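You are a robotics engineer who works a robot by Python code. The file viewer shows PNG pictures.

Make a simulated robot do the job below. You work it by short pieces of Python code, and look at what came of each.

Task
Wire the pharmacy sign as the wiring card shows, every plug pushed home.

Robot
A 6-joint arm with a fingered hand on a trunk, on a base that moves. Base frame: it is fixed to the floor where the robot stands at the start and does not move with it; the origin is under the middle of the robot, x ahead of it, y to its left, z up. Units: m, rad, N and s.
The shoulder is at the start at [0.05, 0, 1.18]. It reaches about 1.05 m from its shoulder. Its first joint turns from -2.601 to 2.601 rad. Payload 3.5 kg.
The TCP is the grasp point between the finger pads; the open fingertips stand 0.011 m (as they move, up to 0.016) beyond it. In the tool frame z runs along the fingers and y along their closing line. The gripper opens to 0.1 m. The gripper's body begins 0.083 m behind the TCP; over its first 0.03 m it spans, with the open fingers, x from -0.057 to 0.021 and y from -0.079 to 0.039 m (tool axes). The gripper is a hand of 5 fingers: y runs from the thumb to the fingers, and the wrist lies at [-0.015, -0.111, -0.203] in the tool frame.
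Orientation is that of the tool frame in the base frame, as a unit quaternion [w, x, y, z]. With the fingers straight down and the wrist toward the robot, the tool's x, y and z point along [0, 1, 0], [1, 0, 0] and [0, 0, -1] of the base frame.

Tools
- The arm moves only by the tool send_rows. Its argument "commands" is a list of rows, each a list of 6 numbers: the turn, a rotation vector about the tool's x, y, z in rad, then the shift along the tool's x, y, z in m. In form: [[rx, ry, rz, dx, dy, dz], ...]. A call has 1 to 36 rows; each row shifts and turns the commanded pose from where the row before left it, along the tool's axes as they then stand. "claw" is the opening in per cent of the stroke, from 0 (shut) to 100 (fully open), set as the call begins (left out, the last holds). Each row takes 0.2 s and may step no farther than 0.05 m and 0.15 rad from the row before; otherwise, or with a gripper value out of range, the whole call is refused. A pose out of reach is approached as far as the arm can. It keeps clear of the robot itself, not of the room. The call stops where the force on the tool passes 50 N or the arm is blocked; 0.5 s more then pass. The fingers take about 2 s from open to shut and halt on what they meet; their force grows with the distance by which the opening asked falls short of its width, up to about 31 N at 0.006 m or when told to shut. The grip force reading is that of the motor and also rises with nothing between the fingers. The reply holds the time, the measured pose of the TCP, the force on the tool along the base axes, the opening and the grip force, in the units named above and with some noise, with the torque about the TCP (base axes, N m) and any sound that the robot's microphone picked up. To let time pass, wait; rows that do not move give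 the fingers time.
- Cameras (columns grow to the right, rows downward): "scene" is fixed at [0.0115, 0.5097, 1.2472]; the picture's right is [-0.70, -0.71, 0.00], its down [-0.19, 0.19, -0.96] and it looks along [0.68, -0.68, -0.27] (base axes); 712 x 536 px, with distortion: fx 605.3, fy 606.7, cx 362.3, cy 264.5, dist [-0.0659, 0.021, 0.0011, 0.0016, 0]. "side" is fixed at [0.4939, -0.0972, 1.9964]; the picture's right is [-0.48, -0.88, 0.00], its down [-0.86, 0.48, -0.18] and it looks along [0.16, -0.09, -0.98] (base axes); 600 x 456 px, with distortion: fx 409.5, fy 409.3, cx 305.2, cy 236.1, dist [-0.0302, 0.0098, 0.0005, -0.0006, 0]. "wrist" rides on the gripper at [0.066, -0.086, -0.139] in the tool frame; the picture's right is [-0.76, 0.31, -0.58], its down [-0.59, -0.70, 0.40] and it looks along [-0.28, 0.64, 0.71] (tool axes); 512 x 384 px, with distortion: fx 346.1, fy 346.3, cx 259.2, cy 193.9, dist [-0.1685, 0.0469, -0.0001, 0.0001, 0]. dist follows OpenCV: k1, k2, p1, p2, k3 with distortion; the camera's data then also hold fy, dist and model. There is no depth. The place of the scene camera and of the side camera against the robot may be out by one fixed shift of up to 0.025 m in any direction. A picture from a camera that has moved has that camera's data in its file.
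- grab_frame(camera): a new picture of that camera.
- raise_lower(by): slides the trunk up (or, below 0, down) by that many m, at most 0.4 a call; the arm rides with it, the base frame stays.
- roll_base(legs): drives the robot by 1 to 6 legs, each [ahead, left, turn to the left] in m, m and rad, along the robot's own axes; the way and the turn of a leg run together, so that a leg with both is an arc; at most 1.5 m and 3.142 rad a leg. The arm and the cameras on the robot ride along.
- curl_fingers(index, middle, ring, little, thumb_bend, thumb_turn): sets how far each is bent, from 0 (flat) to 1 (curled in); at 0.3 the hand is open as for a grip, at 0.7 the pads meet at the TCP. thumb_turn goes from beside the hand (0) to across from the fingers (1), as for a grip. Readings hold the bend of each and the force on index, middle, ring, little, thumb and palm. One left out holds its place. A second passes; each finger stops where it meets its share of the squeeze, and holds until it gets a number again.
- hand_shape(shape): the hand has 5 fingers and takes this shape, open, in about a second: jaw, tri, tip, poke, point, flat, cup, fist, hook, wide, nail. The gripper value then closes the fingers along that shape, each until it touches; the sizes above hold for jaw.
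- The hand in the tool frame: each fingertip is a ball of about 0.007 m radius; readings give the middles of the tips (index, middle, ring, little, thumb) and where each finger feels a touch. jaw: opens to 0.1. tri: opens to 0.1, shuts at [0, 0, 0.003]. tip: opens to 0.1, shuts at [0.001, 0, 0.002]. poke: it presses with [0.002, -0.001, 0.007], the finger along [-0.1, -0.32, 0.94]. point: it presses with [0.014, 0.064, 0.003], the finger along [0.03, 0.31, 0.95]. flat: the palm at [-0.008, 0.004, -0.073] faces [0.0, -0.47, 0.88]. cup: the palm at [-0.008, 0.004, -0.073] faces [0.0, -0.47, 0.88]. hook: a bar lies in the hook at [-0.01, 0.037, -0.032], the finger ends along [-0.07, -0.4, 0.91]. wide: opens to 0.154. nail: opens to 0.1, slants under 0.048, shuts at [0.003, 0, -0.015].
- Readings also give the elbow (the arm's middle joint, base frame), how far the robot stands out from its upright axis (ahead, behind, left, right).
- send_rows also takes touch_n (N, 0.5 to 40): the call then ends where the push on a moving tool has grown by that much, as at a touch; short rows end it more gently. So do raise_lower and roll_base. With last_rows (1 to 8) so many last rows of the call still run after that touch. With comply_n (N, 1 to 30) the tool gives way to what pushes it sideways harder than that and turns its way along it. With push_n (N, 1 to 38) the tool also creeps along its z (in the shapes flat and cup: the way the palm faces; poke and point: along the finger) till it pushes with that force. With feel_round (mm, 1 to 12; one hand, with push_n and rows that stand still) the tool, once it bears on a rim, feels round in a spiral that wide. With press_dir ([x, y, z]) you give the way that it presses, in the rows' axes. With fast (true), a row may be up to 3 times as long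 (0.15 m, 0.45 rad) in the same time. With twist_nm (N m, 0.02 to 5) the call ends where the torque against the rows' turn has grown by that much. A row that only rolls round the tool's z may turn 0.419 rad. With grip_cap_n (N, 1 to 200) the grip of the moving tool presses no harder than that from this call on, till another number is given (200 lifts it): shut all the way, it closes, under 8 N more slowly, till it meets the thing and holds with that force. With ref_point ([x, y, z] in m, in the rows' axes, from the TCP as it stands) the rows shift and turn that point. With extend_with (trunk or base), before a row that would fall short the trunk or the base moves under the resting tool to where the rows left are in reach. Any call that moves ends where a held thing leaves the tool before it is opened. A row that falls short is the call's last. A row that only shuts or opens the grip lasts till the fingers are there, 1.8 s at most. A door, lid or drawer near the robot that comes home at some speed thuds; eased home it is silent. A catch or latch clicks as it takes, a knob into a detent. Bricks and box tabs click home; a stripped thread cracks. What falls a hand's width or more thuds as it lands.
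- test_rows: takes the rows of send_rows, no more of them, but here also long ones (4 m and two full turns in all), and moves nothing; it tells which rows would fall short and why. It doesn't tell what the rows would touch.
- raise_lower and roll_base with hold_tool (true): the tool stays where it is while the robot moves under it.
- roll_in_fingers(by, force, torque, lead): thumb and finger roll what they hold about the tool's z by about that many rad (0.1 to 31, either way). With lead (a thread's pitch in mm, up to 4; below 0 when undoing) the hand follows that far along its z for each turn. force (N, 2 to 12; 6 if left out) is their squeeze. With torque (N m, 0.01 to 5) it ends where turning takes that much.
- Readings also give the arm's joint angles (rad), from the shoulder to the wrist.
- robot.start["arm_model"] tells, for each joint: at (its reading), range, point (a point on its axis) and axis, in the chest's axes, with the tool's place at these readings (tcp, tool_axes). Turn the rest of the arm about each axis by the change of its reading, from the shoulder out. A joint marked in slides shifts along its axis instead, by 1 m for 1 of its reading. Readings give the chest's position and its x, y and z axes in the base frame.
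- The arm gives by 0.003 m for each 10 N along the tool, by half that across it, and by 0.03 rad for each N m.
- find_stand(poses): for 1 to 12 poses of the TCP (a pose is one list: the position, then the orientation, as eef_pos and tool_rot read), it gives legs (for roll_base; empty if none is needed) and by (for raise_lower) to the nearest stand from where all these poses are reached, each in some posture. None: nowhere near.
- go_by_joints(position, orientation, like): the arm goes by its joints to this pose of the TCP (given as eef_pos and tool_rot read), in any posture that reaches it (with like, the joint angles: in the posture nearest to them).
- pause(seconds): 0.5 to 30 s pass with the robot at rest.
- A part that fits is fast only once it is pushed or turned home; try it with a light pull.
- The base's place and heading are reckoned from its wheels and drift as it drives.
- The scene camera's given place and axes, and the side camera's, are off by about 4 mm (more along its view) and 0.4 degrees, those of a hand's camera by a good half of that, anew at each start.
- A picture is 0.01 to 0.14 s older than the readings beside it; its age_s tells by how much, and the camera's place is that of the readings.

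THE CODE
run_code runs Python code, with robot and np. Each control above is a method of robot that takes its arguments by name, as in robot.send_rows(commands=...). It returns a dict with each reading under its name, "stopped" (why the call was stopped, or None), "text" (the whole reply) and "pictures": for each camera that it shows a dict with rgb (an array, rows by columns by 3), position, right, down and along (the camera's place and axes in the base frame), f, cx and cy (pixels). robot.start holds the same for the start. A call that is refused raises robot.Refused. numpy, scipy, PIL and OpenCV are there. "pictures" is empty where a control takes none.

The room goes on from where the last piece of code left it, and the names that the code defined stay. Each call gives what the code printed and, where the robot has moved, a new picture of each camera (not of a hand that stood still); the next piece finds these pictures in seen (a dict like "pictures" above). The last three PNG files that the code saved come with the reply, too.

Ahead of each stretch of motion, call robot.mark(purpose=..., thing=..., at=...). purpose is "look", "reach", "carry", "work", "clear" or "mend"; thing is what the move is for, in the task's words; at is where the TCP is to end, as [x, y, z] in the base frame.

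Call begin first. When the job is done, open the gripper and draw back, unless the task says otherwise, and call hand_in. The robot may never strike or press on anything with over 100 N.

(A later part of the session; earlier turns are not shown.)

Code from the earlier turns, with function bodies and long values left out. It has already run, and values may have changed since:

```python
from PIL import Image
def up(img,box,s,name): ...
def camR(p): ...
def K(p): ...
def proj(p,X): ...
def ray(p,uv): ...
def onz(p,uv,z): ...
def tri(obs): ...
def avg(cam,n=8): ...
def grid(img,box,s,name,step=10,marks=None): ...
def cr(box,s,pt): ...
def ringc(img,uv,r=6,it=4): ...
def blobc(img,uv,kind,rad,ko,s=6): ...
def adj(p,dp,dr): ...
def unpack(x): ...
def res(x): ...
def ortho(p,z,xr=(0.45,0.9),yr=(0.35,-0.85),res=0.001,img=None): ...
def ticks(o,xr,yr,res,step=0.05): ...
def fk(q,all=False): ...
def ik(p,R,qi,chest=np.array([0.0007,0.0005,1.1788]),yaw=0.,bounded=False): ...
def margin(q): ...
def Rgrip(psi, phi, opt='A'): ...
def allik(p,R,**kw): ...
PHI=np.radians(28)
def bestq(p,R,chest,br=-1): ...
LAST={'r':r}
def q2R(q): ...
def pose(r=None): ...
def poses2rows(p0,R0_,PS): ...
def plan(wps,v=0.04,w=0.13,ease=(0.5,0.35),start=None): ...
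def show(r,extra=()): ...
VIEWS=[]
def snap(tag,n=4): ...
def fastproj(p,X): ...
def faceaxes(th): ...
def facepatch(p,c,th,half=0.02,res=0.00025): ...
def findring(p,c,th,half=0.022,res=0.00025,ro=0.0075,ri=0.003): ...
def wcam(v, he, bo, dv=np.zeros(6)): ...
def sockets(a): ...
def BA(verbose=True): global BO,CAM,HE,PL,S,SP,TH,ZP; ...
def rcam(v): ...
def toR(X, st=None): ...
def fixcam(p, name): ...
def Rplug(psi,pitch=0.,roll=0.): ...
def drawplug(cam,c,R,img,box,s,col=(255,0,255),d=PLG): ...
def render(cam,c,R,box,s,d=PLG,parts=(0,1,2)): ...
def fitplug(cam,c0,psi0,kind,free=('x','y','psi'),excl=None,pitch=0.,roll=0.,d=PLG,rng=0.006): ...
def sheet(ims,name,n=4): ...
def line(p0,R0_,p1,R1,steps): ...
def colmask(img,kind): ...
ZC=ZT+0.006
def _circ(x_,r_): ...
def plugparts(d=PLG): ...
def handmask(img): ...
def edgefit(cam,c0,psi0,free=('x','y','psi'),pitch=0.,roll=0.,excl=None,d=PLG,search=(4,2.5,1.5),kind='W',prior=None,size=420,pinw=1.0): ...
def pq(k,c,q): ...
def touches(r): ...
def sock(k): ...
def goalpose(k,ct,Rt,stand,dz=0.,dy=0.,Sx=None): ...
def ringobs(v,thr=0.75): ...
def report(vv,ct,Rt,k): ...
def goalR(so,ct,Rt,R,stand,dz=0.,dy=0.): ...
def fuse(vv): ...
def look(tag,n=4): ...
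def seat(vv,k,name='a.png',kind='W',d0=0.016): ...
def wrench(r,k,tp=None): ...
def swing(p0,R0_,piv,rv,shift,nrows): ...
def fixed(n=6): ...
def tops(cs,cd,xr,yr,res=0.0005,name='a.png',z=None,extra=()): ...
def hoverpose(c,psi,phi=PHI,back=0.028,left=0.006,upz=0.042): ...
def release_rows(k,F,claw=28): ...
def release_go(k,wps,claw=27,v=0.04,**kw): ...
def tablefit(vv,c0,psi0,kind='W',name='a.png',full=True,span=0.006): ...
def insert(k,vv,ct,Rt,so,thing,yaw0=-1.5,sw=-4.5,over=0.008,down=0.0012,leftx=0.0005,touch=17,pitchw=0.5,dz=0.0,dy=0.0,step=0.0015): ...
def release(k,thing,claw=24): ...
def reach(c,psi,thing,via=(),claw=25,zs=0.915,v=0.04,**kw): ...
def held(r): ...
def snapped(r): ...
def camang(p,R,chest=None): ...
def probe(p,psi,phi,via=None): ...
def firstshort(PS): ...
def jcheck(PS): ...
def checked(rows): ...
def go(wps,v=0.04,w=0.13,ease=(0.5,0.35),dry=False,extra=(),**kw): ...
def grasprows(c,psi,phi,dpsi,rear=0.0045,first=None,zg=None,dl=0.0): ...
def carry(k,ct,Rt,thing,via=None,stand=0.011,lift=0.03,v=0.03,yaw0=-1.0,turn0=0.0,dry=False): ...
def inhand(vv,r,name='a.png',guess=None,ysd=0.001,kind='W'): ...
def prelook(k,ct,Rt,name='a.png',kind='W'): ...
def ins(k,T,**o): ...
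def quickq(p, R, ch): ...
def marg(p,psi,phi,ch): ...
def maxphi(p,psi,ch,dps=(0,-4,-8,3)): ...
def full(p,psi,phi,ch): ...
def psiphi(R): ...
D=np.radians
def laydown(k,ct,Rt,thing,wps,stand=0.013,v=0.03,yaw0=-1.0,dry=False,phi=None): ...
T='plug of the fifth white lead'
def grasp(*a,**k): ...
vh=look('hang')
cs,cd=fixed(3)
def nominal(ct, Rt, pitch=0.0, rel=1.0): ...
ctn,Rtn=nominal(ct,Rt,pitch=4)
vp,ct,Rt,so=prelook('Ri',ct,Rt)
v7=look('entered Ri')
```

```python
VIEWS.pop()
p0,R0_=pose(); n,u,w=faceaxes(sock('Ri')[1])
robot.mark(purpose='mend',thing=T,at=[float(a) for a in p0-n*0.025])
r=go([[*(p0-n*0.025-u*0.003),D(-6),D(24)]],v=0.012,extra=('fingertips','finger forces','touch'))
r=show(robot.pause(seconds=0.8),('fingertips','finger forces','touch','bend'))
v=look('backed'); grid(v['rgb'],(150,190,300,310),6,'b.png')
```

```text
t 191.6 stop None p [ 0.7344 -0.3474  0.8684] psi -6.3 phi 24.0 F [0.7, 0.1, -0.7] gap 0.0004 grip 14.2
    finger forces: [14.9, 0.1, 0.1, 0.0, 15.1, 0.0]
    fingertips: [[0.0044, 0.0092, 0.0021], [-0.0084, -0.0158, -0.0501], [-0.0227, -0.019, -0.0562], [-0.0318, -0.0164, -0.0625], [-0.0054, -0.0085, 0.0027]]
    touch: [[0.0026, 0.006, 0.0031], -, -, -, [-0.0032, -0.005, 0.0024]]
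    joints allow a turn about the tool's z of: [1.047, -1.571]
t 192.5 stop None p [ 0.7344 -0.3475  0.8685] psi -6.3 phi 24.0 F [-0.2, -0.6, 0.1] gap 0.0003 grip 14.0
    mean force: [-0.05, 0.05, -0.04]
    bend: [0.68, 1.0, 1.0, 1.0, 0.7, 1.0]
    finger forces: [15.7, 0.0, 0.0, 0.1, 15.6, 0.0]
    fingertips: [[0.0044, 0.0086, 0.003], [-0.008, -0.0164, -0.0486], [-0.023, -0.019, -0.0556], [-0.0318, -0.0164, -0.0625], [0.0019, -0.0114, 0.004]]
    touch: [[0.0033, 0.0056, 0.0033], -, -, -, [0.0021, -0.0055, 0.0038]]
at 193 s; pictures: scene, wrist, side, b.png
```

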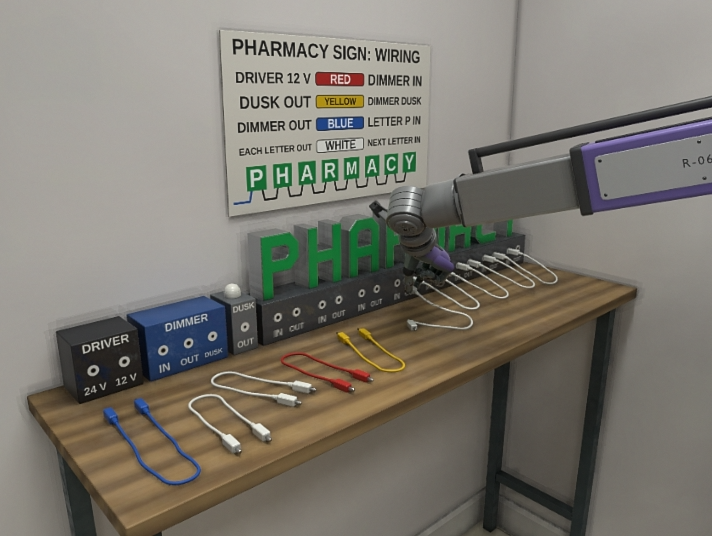

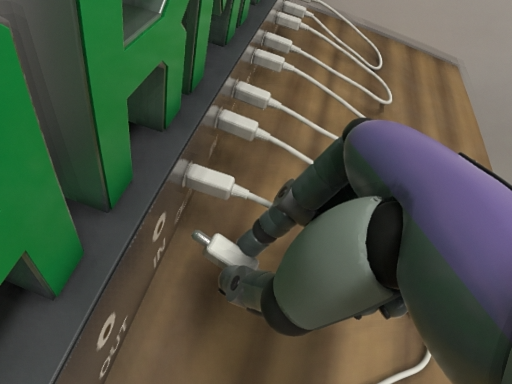

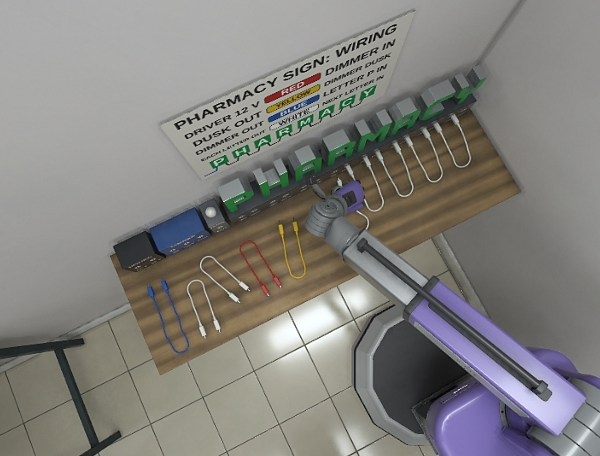

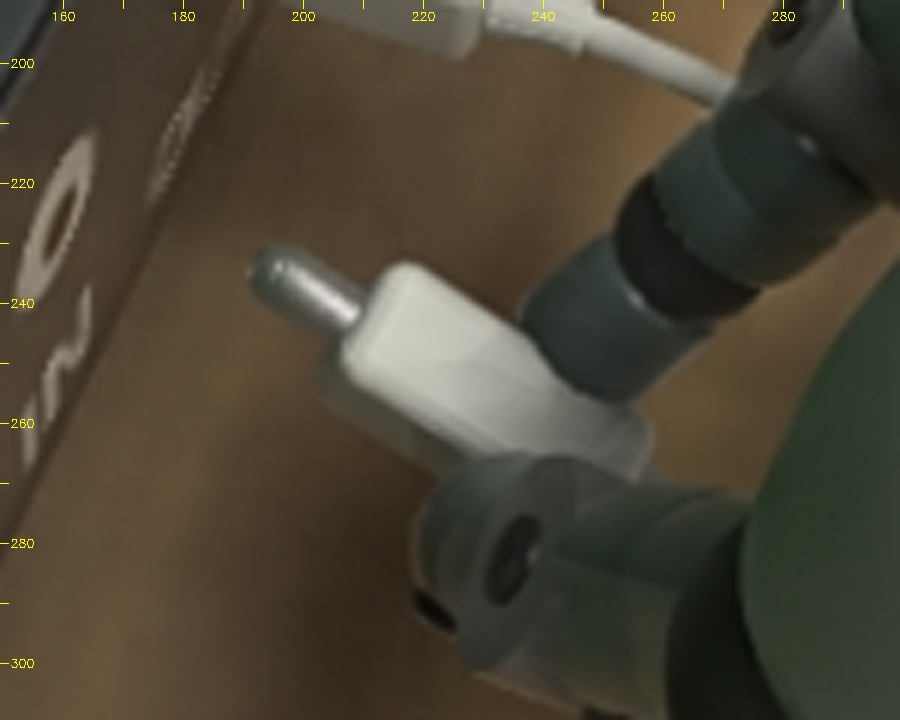

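```python
VIEWS.pop()
robot.mark(purpose='mend',thing=T,at=[0.718,-0.33,0.835])
r=go([[0.722,-0.333,0.86,D(-2),D(27)],[0.718,-0.33,0.8355,D(0),PHI]],v=0.012,ease=(0.5,0.25),extra=('finger forces','touch'))
r=show(robot.send_rows(commands=[[0]*6],claw=27),('finger forces','touch','fingertips'))
vh=look('setdown'); grid(vh['rgb'],(150,190,320,330),5,'b.png')
c,q=tablefit(vh,np.array([0.727,-0.331,ZC]),D(-5),span=0.012)
```

```text
t 194.7 stop None p [ 0.7181 -0.329   0.8362] psi 0.2 phi 27.9 F [-0.2, -0.1, -0.5] gap 0.0037 grip 14.2
    finger forces: [14.6, 0.0, 0.1, 0.0, 14.7, 0.0]
    touch: [[0.0038, 0.0081, 0.0028], -, -, -, [0.0038, -0.0041, 0.0038]]
    joints allow a turn about the tool's z of: [1.047, -1.571]
t 196.4 stop None p [ 0.718  -0.3287  0.8362] psi 0.2 phi 27.8 F [-0.2, 0.3, 0.3] gap 0.0249 grip 0.1
    mean force: [0.17, 0.0, 0.04]
    finger forces: [0.0, 0.1, 0.1, 0.0, 0.0, 0.1]
    fingertips: [[-0.0001, 0.0213, 0.0032], [-0.0084, -0.0119, -0.0339], [-0.0228, -0.0172, -0.0407], [-0.0329, -0.0157, -0.0509], [0.0005, -0.021, 0.0028]]
    joints allow a turn about the tool's z of: [1.047, -1.571]
table [ 0.7279 -0.3284  0.8263] psi 2.9 pitch -0.0 roll -0.9 [28.0, 12.0, 9.2, 2.7, 2.6] 112 0.13
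at 196 s; pictures: scene, wrist, side, b.png, a.png
```

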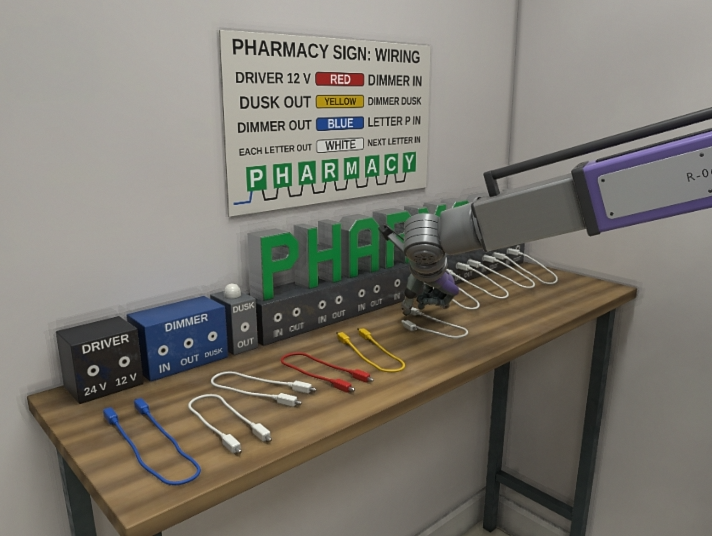

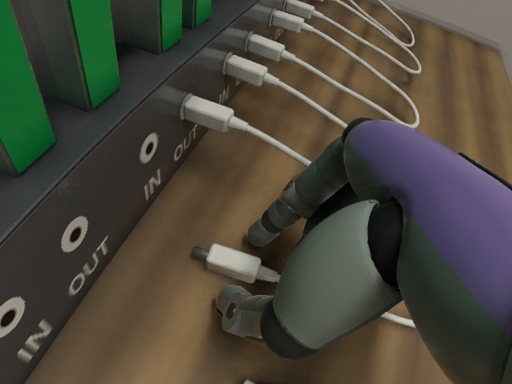

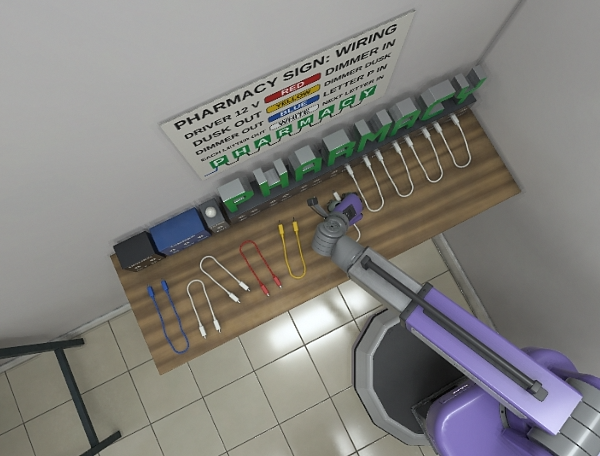

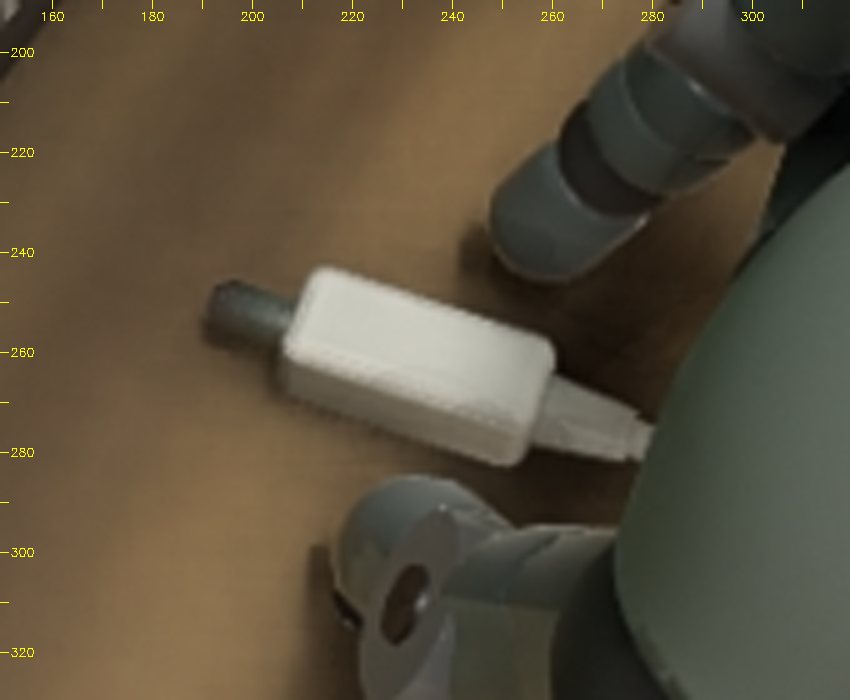

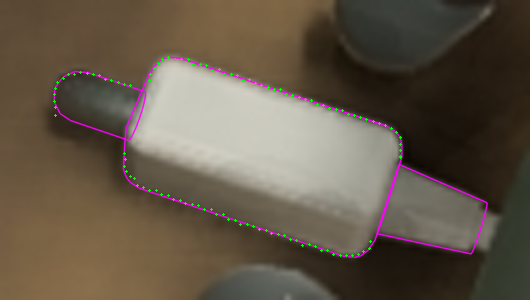

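```python
ZG=0.8307
a=np.array([np.cos(q['psi']),np.sin(q['psi']),0]); Rg=Rgrip(q['psi']-D(2),PHI); t=c-a*0.0035-Rg@np.array([0.001,0.0015,0.0033]); t[2]=ZG
p0=VIEWS[-1]['pose'][0]; R0_=pose()[1]
robot.mark(purpose='mend',thing=T,at=[float(x_) for x_ in t])
r=show(robot.send_rows(commands=poses2rows(p0,R0_,line(p0,R0_,t,Rg,[0.6,1.0]))),('finger forces','touch'))
r=show(robot.send_rows(commands=[[0]*6],claw=0),('fingertips','finger forces','touch'))
if not held(r): r=show(robot.pause(seconds=0.5),('fingertips','finger forces','touch'))
vg=look('closed',2); ct,Rt,im=inhand(vg,r,name='b.png'); assert held(r)
ctn,Rtn=nominal(ct,Rt)
so=sock('Ri'); pg,psg,phg=goalpose('Ri',ctn,Rtn,0.011); psg-=D(1); phg=PHI; pg=goalR(so,ctn,Rtn,Rgrip(psg,phg),0.011)
robot.mark(purpose='carry',thing=T,at=[float(x_) for x_ in pg])
r=go([[t[0],t[1]-0.003,0.865,psg,phg],[pg[0]-0.015,pg[1],pg[2]+0.003,psg,phg],[*pg,psg,phg]],v=0.016,ease=(0.35,0.3),extra=('fingertips','finger forces','touch'))
vp,ct,Rt,so=prelook('Ri',ctn,Rtn)
```

```text
t 197.1 stop None p [ 0.7198 -0.3284  0.8309] psi 0.8 phi 28.1 F [-0.2, 0.0, 2.8] gap 0.0254 grip 0.0
    finger forces: [0.0, 0.0, 0.0, 0.1, 3.8, 0.0]
    touch: [-, -, -, -, [-0.0049, -0.0218, 0.0118]]
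    joints allow a turn about the tool's z of: [1.047, -1.571]
t 199.1 stop None p [ 0.7223 -0.3291  0.8312] psi 0.8 phi 28.1 F [-0.1, -0.5, 0.7] gap 0.013 grip 14.0
    mean force: [-0.24, 1.12, 3.0]
    finger forces: [11.1, 0.0, 0.0, 0.1, 11.4, 0.1]
    fingertips: [[0.0028, 0.0137, 0.0032], [-0.0094, -0.0138, -0.0365], [-0.0228, -0.0184, -0.047], [-0.0309, -0.017, -0.0568], [0.0013, -0.0071, 0.0007]]
    touch: [[0.002, 0.0098, 0.0034], -, -, -, [0.0019, -0.0018, 0.0018]]
    joints allow a turn about the tool's z of: [1.047, -1.571]
held [ 0.7286 -0.3311  0.8259] psi 7.2 pitch -0.3 roll 2.6 [28.0, 12.0, 9.2, 2.7, 2.6] 78 0.14
   rel yaw 6.5 pinch in plug [-3.5 -0.7  4.6]
t 200.9 stop None p [ 0.7456 -0.3502  0.8702] psi -3.9 phi 27.9 F [0.1, 0.2, -0.6] gap 0.0138 grip 14.2
    finger forces: [10.6, 0.0, 0.0, 0.1, 10.6, 0.0]
    fingertips: [[0.0018, 0.0144, 0.0036], [-0.0081, -0.0169, -0.0477], [-0.0218, -0.0192, -0.0552], [-0.0322, -0.0171, -0.0616], [0.0007, -0.008, 0.0016]]
    touch: [[0.0013, 0.0099, 0.0028], -, -, -, [0.0016, -0.0017, 0.0023]]
    joints allow a turn about the tool's z of: [1.047, -1.571]
held [ 0.7523 -0.3531  0.8643] psi 2.5 pitch 2.1 roll 4.6 [28.0, 12.0, 9.2, 2.7, 2.6] 74 0.05
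   rel yaw 6.5 pinch in plug [-3.6 -0.6  4.4]
socket seen - model [-0.   0.1  0. ]
tip - socket: ahead -11.0 left 1.4 up 1.8 mm; axis yaw 4.7 pitch 2.1
at 201 s; pictures: scene, wrist, side, b.png, a.png
```

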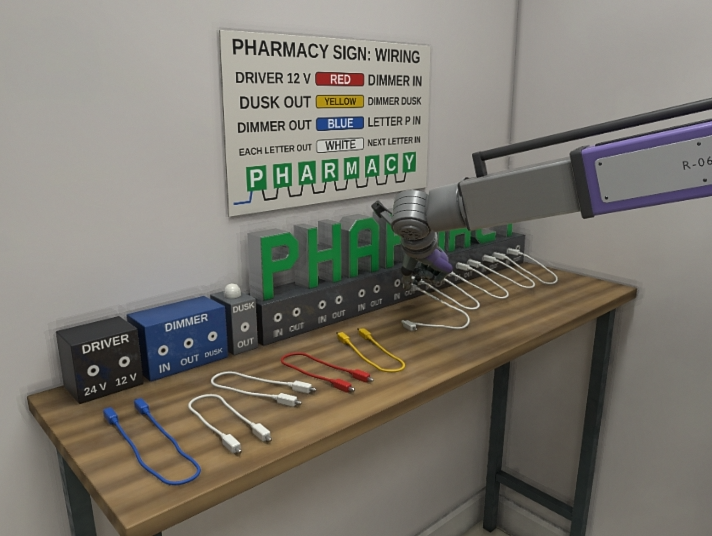

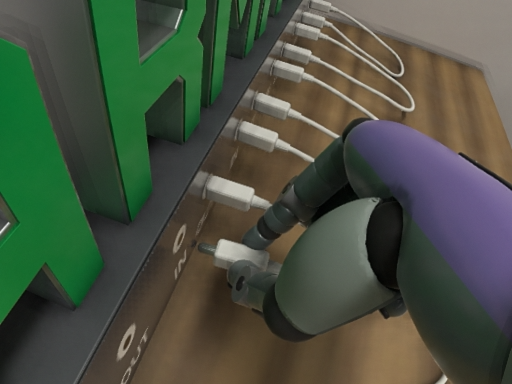

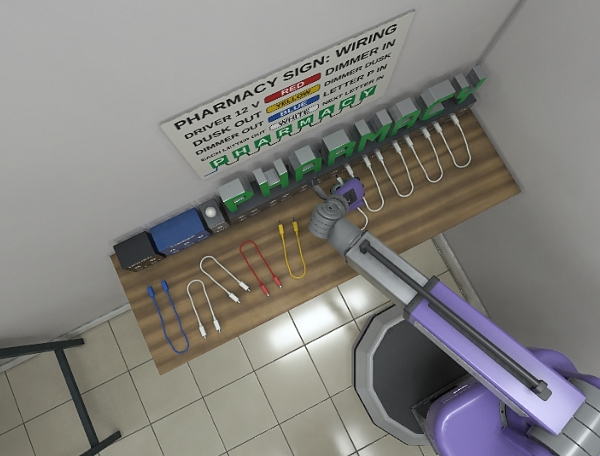

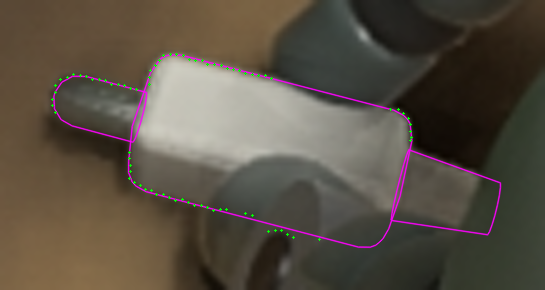

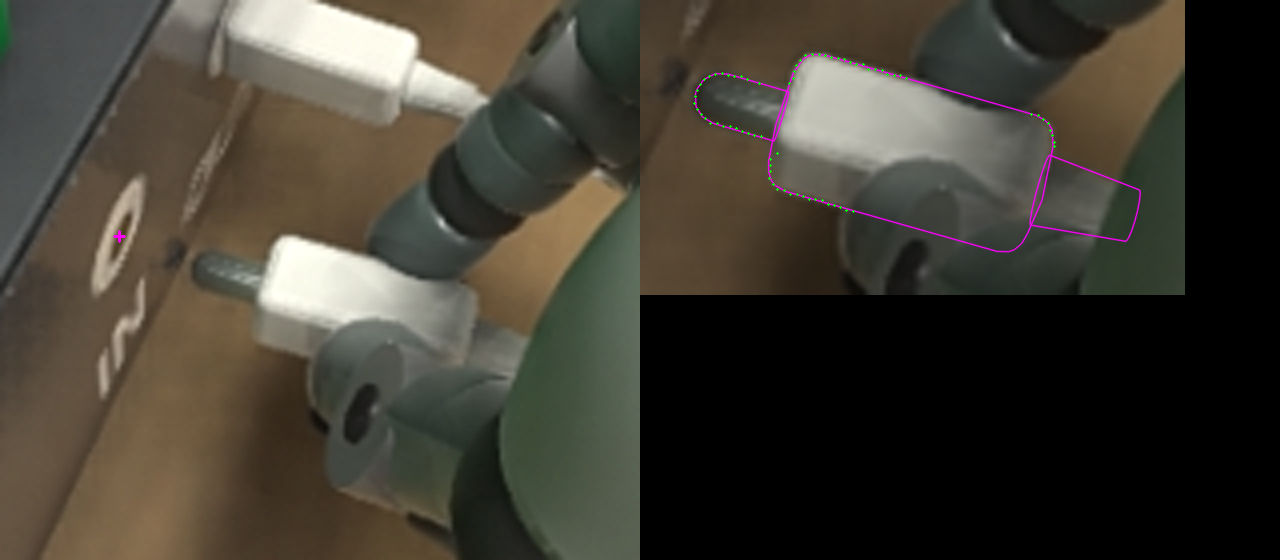

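```python
vp,ct,Rt,so=prelook('Ri',ct,Rt)
r=ins('Ri',T,yaw0=-0.5,sw=-4,dy=0.0004,leftx=0.0008)
cs,cd=fixed(3); tops(cs,cd,(0.5,0.8),(-0.1,-0.44))
```

```text
held [ 0.7522 -0.353   0.8644] psi 3.3 pitch 3.6 roll 4.8 [28.0, 12.0, 9.2, 2.7, 2.6] 74 0.03
   rel yaw 7.2 pinch in plug [-3.4 -0.7  4.4]
socket seen - model [-0.   0.1  0. ]
tip - socket: ahead -11.2 left 1.8 up 2.5 mm; axis yaw 5.5 pitch 3.6
t 204.6 stop None p [ 0.7697 -0.3468  0.8703] psi -14.2 phi 26.7 F [-13.9, 0.0, 4.1] gap 0.0133 grip 31.0
    finger forces: [28.3, 0.1, 0.0, 0.0, 27.1, 0.0]
    fingertips: [[0.001, 0.0136, 0.0027], [-0.0079, -0.0159, -0.0492], [-0.0218, -0.0192, -0.0552], [-0.0322, -0.0171, -0.0616], [0.0004, -0.0064, 0.0007]]
    touch: [[0.0003, 0.0117, 0.0025], -, -, -, [-0.0006, -0.0008, 0.0013]]
    joints allow a turn about the tool's z of: [0.698, -1.745]
    heard: snap
on tool: F(n,left,up) [-13.9  -0.5   4.1] M at mouth [ 0.031 -0.046  0.03 ]
at 205 s; pictures: scene, wrist, side, b.png, a.png
```

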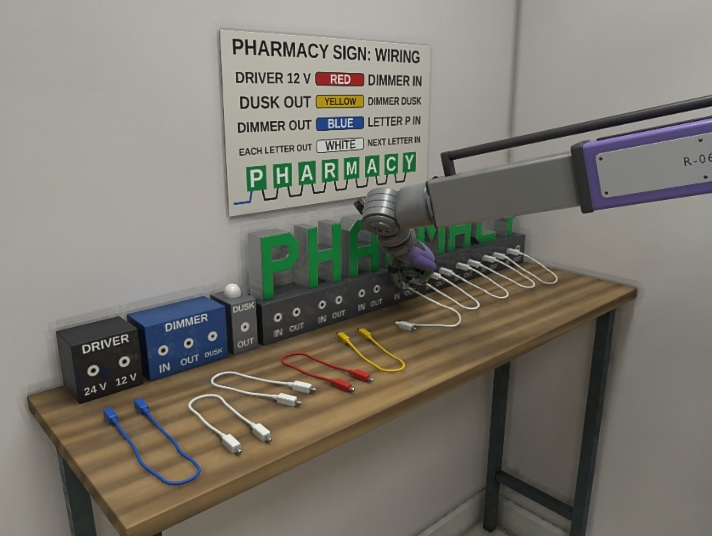

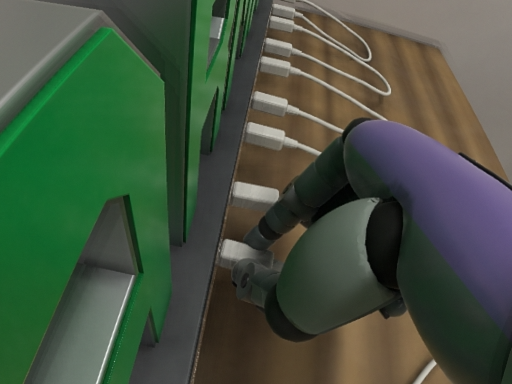

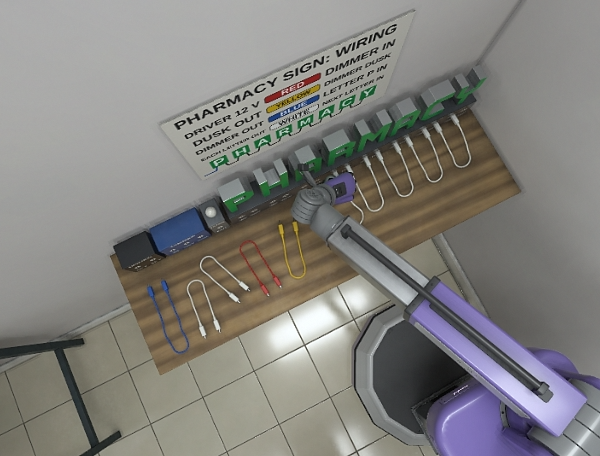

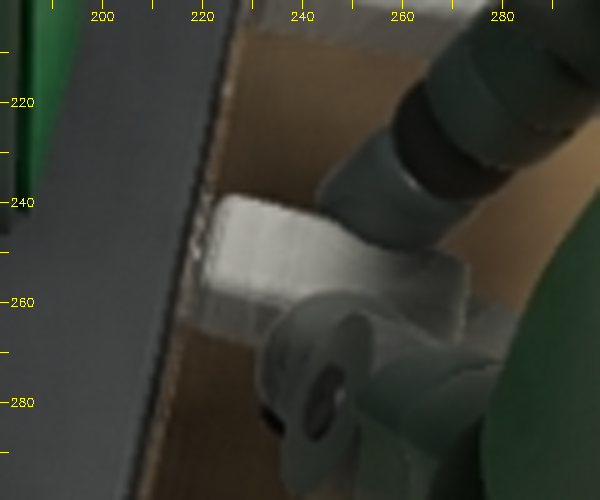

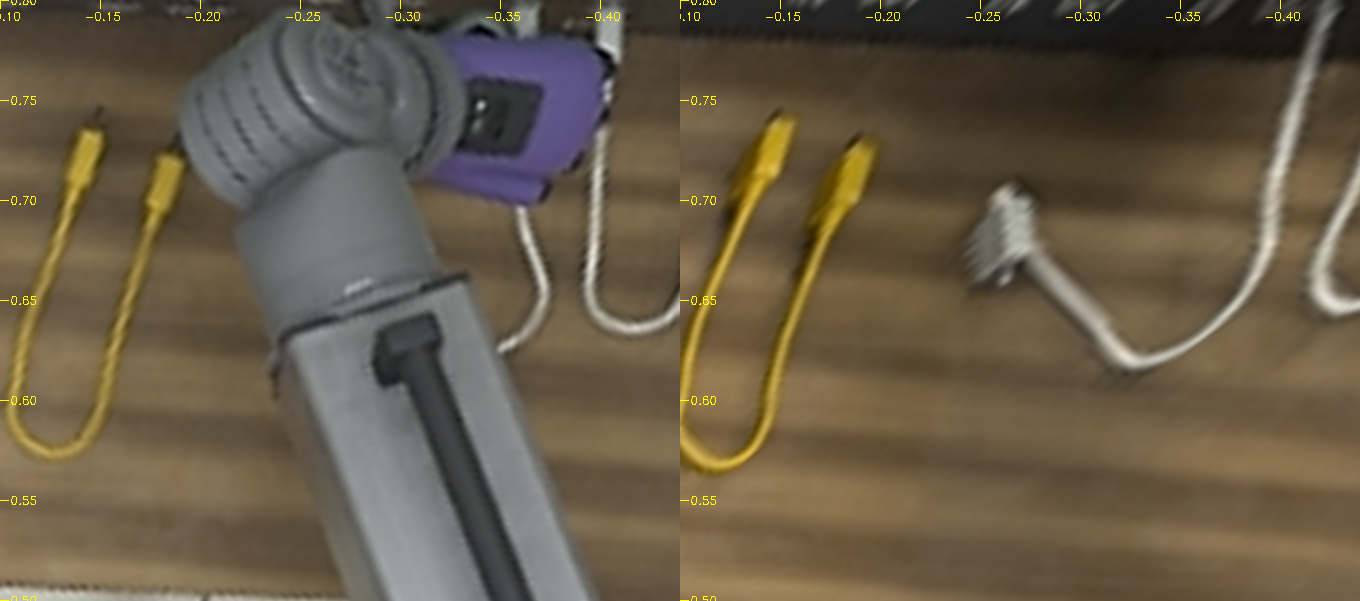

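```python
r=release('Ri',T,claw=22)
T='second plug of the white lead'; c=np.array([0.686,-0.261,ZC]); psi=D(40)
r=reach(c,psi,T,zs=0.908)
vh=look('hover W3b'); c,q=tablefit(vh,c,psi,span=0.012)
```

```text
t 206.0 stop None p [ 0.7597 -0.3492  0.8828] psi -14.1 phi 26.7 F [-0.3, -0.3, -0.4] gap 0.0278 grip 0.0
    finger forces: [0.0, 0.1, 0.0, 0.0, 0.1, 0.0]
    joints allow a turn about the tool's z of: [0.873, -1.745]
t 208.3 stop None p [ 0.6589 -0.2787  0.8752] psi 39.8 phi 27.9 F [0.4, 0.0, -0.6] gap 0.024 grip 0.0
    joints allow a turn about the tool's z of: [1.92, 0.0]
table [ 0.6829 -0.2627  0.827 ] psi 2.6 pitch 2.2 roll 1.0 [28.0, 12.0, 9.2, 2.7, 2.6] 94 0.15
at 208 s; pictures: scene, wrist, side, a.png
```

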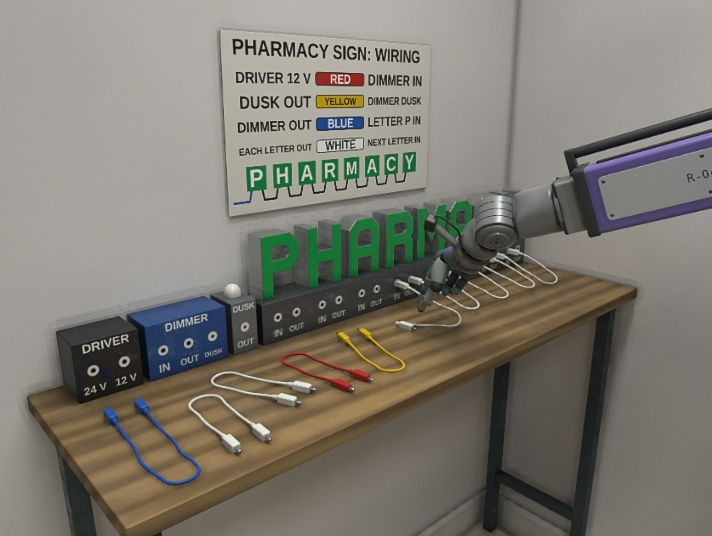

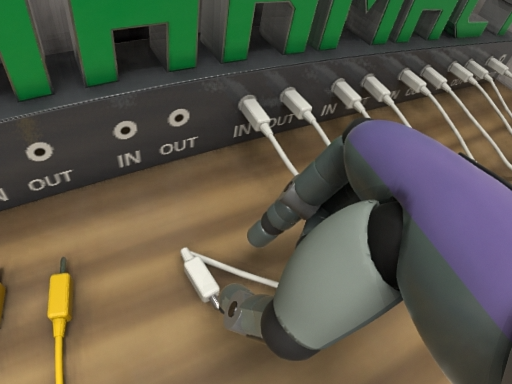

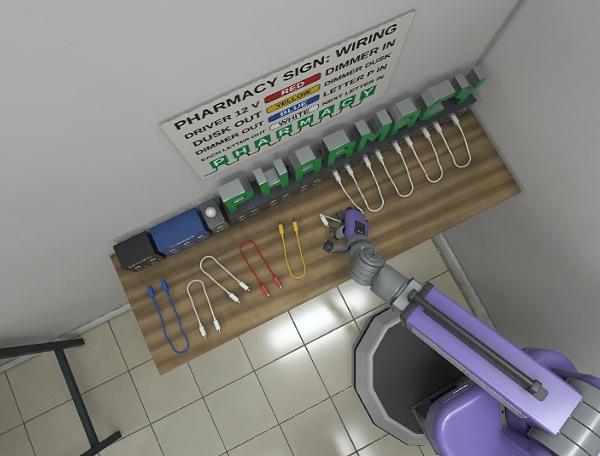

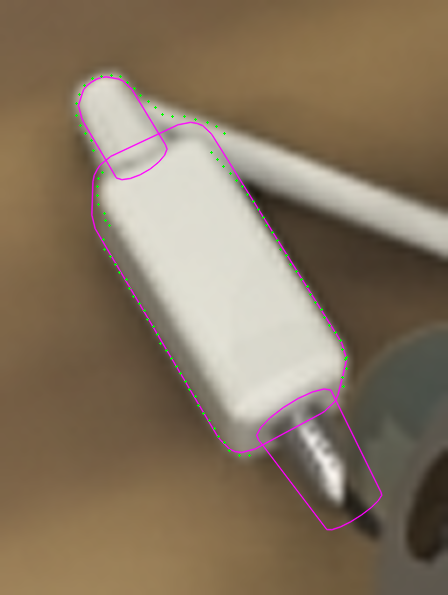

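```python
c,q=tablefit(vh,c,D(183),name='b.png')
cw=rcam(vh); o=ortho(cw,0.825,(0.60,0.76),(-0.17,-0.37),0.0002); Image.fromarray(ticks(o,(0.60,0.76),(-0.17,-0.37),0.0002,0.01)).save('a.png')
ch=LAST['r']['chest position']
for p,ps,ph in (([0.675,-0.263,ZG],3,28),([0.655,-0.235,ZG],-45,28),([0.655,-0.235,ZG],-55,28),([0.655,-0.235,ZG],-55,20),([0.655,-0.235,ZG],-60,15),([0.655,-0.235,ZG],-65,10),([0.665,-0.245,ZG],128,28),([0.68,-0.26,0.875],128,28)):
    print(p,ps,ph,*full(p,ps,ph,ch))
```

```text
table [ 0.6826 -0.2628  0.8264] psi 181.9 pitch 0.5 roll -0.2 [28.0, 12.0, 9.2, 2.7, 2.6] 88 0.1
[0.675, -0.263, 0.8307] 3 28 [-0.48  1.21  0.    0.12 -0.84 -1.23  2.47] 141
[0.655, -0.235, 0.8307] -45 28 [-0.52  1.27  0.    0.23 -0.57 -1.82  3.06] 94
[0.655, -0.235, 0.8307] -55 28 [-0.5   1.28  0.    0.25 -0.49 -1.9  -3.1 ] 86
[0.655, -0.235, 0.8307] -55 20 [-0.46  1.3   0.    0.25 -0.39 -1.91  3.1 ] 89
[0.655, -0.235, 0.8307] -60 15 [-0.42  1.31  0.    0.26 -0.29 -1.94  3.11] 87
[0.655, -0.235, 0.8307] -65 10 [-0.39  1.32  0.    0.27 -0.18 -1.96  3.14] 86
[0.665, -0.245, 0.8307] 128 28 [-0.03  1.22  0.    0.14  0.86 -1.06 -0.85] 73
[0.68, -0.26, 0.875] 128 28 [-0.    1.29  0.    0.14  0.83 -1.13 -0.8 ] 70
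at 208 s; pictures: b.png, a.png
```

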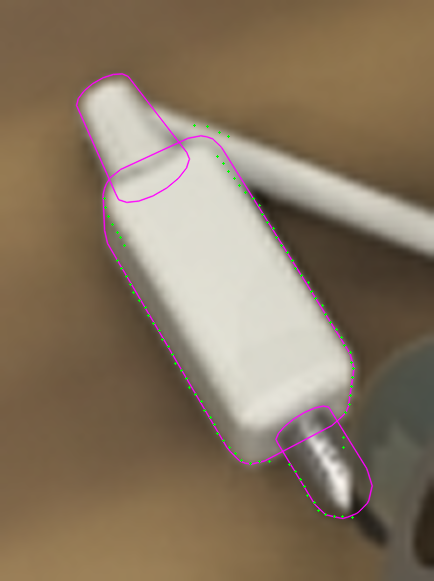

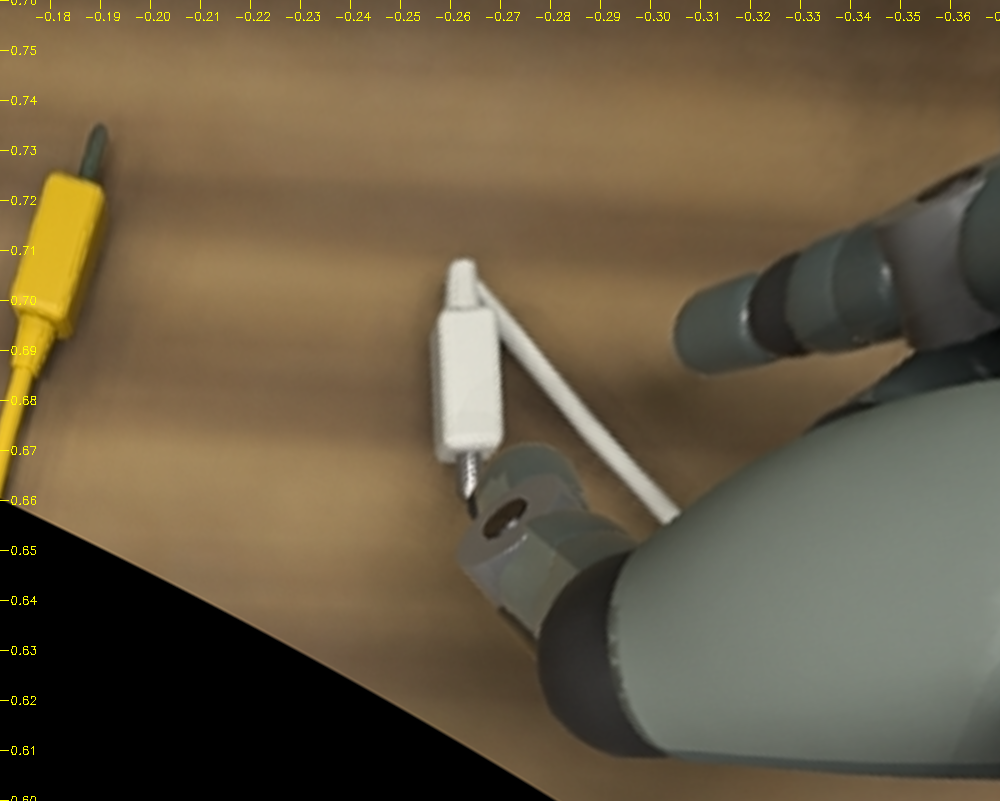

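```python
IDXT=np.array([-0.0002,0.0205,0.0035])
ax=np.array([np.cos(q['psi']),np.sin(q['psi']),0]); tail=c-ax*0.023
def tcp_for_index(xy,psi,z,phi=PHI):
    R=Rgrip(psi,phi); t=np.r_[xy[:2],0]-R@IDXT; t[2]=z; return t,R
def arcpt(th,rr,off): return tail+rr*np.array([np.cos(th),np.sin(th),0])+off*np.array([-np.sin(th),np.cos(th),0])
st=arcpt(q['psi'],0.0345,0.0165); print(st)
p0=VIEWS[-1]['pose'][0]; R0_=pose()[1]; zz=0.8335
PS=[tcp_for_index(st,D(40),z) for z in (0.862,0.848,0.838,zz)]
for f in np.linspace(0,1,9)[1:]:
    PS.append(tcp_for_index(arcpt(q['psi']-D(100)*f,0.0345-0.006*f,0.0125),D(40+15*f),zz))
e=PS[-1][0]; PS+=[(e+[-0.004,-0.001,0.008],PS[-1][1])]
hp=hoverpose(np.array([0.703,-0.24,ZC]),D(82)); rows2,PS2=plan([[e[0]-0.004,e[1]-0.005,0.875,D(62),PHI],hp],v=0.02,start=PS[-1])
rows=poses2rows(p0,R0_,PS+PS2); print(len(rows),jcheck(PS+PS2)); checked(rows)
robot.mark(purpose='mend',thing=T,at=[float(x_) for x_ in e])
r=show(robot.send_rows(commands=rows))
vh=look('unfolded'); cw=rcam(vh); o=ortho(cw,0.825,(0.60,0.76),(-0.15,-0.37),0.00025); Image.fromarray(ticks(o,(0.60,0.76),(-0.15,-0.37),0.00025,0.02)).save('a.png')
```

```text
[ 0.6716 -0.2797  0.8264]
18 ((0.105, 2, array([ 0.657, -0.265,  0.862])), array([-0.11,  1.25,  0.  ,  0.05,  0.45, -0.53,  0.1 ]), 0.43)
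t 212.3 stop None p [ 0.6919 -0.2734  0.8733] psi 82.1 phi 28.3 F [0.0, 0.0, 0.9] gap 0.024 grip 0.2
    joints allow a turn about the tool's z of: [2.793, -2.967]
at 212 s; pictures: scene, wrist, side, a.png
```

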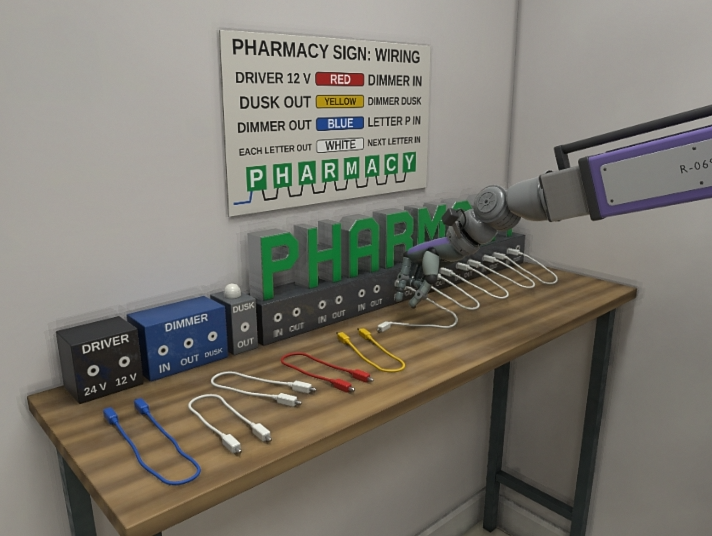

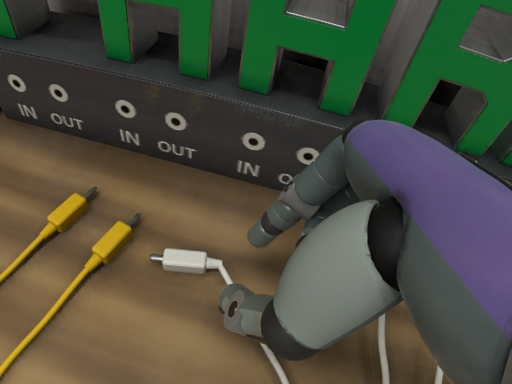

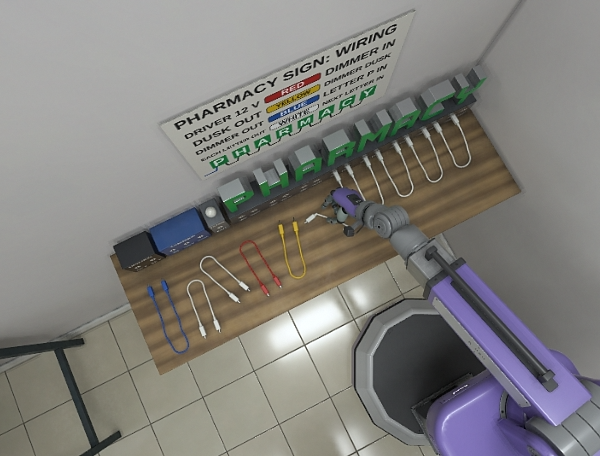

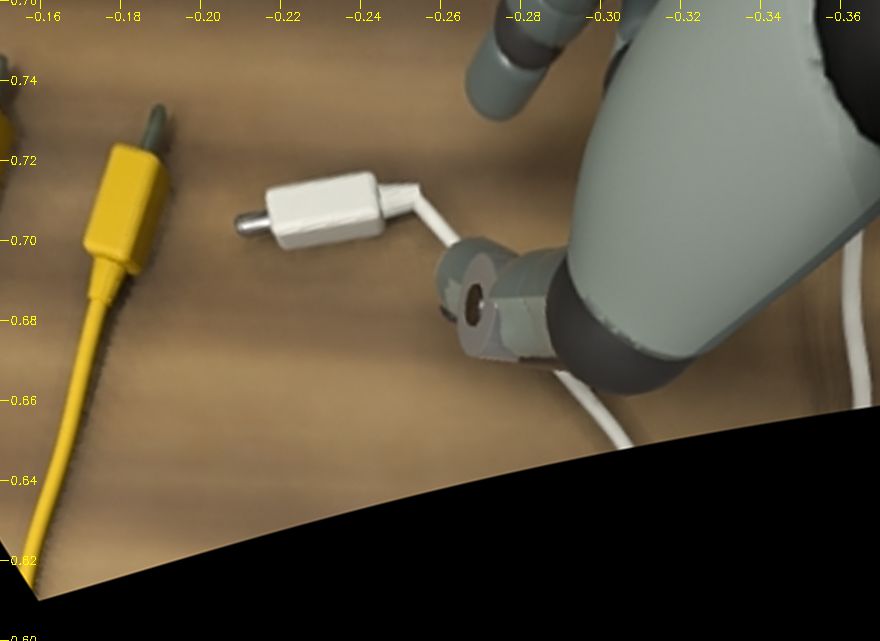

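```python
c,q=tablefit(vh,np.array([0.707,-0.231,ZC]),D(99),name='b.png')
r=grasp(c,q['psi'],T,dpsi=-3,rear=0.0035); assert held(r)
vg=look('closed',2); ct,Rt,im=inhand(vg,r,name=None); ctn,Rtn=nominal(ct,Rt,rel=3)
r=carry('A1o',ctn,Rtn,T,turn0=-10,lift=0.045,via=[[0.70,-0.265,0.885,D(45),PHI]])
vp,ct,Rt,so=prelook('A1o',ct,Rt)
```

```text
table [ 0.7064 -0.2319  0.8266] psi 99.6 pitch -0.0 roll -3.5 [28.0, 12.0, 9.2, 2.7, 2.6] 98 0.17
t 213.9 stop None p [ 0.7042 -0.2382  0.8339] psi 96.8 phi 28.1 F [0.2, 0.1, 2.2] gap 0.024 grip 0.1
    finger forces: [0.0, 0.0, 0.0, 0.1, 2.0, 0.0]
    touch: [-, -, -, -, [-0.0055, -0.021, 0.0107]]
    joints allow a turn about the tool's z of: [2.967, -2.793]
aimed [ 0.7058 -0.238   0.8307]
t 215.8 stop None p [ 0.7044 -0.2381  0.8334] psi 96.6 phi 28.0 F [0.2, -0.1, -0.3] gap 0.0063 grip 14.6
    mean force: [-0.46, -0.25, 1.78]
    finger forces: [13.2, 0.1, 0.1, 0.0, 13.7, 0.1]
    fingertips: [[0.0012, 0.0127, 0.0027], [-0.0089, -0.0138, -0.0365], [-0.0233, -0.0175, -0.0465], [-0.0321, -0.0187, -0.0564], [0.0004, -0.0079, 0.0031]]
    touch: [[0.0024, 0.0087, 0.0022], -, -, -, [0.0009, -0.0027, 0.0028]]
    joints allow a turn about the tool's z of: [2.967, -2.793]
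held [ 0.7056 -0.2313  0.8261] psi 99.8 pitch -0.4 roll 0.7 [28.0, 12.0, 9.2, 2.7, 2.6] 84 0.06
   rel yaw 3.1 pinch in plug [-4.1 -0.7  4.7]
t 219.6 stop None p [ 0.7499 -0.2936  0.869 ] psi -6.3 phi 28.5 F [0.3, -0.7, -0.5] gap 0.0139 grip 13.9
    finger forces: [11.7, 0.0, 0.1, 0.1, 11.6, 0.0]
    fingertips: [[0.0013, 0.014, 0.0032], [-0.0088, -0.0148, -0.0489], [-0.0232, -0.0196, -0.056], [-0.0312, -0.017, -0.0634], [0.0004, -0.0079, 0.0031]]
    touch: [[0.0012, 0.0086, 0.0032], -, -, -, [0.0005, -0.0027, 0.0032]]
    joints allow a turn about the tool's z of: [0.873, -1.745]
held [ 0.7555 -0.2961  0.8614] psi -3.9 pitch 0.4 roll 2.8 [28.0, 12.0, 9.2, 2.7, 2.6] 72 0.05
   rel yaw 2.5 pinch in plug [-3.5 -0.5  4.6]
socket seen - model [0.8 0.4 0. ]
tip - socket: ahead -10.8 left -2.3 up -1.8 mm; axis yaw -1.6 pitch 0.4
at 220 s; pictures: scene, wrist, side, b.png, a.png
```

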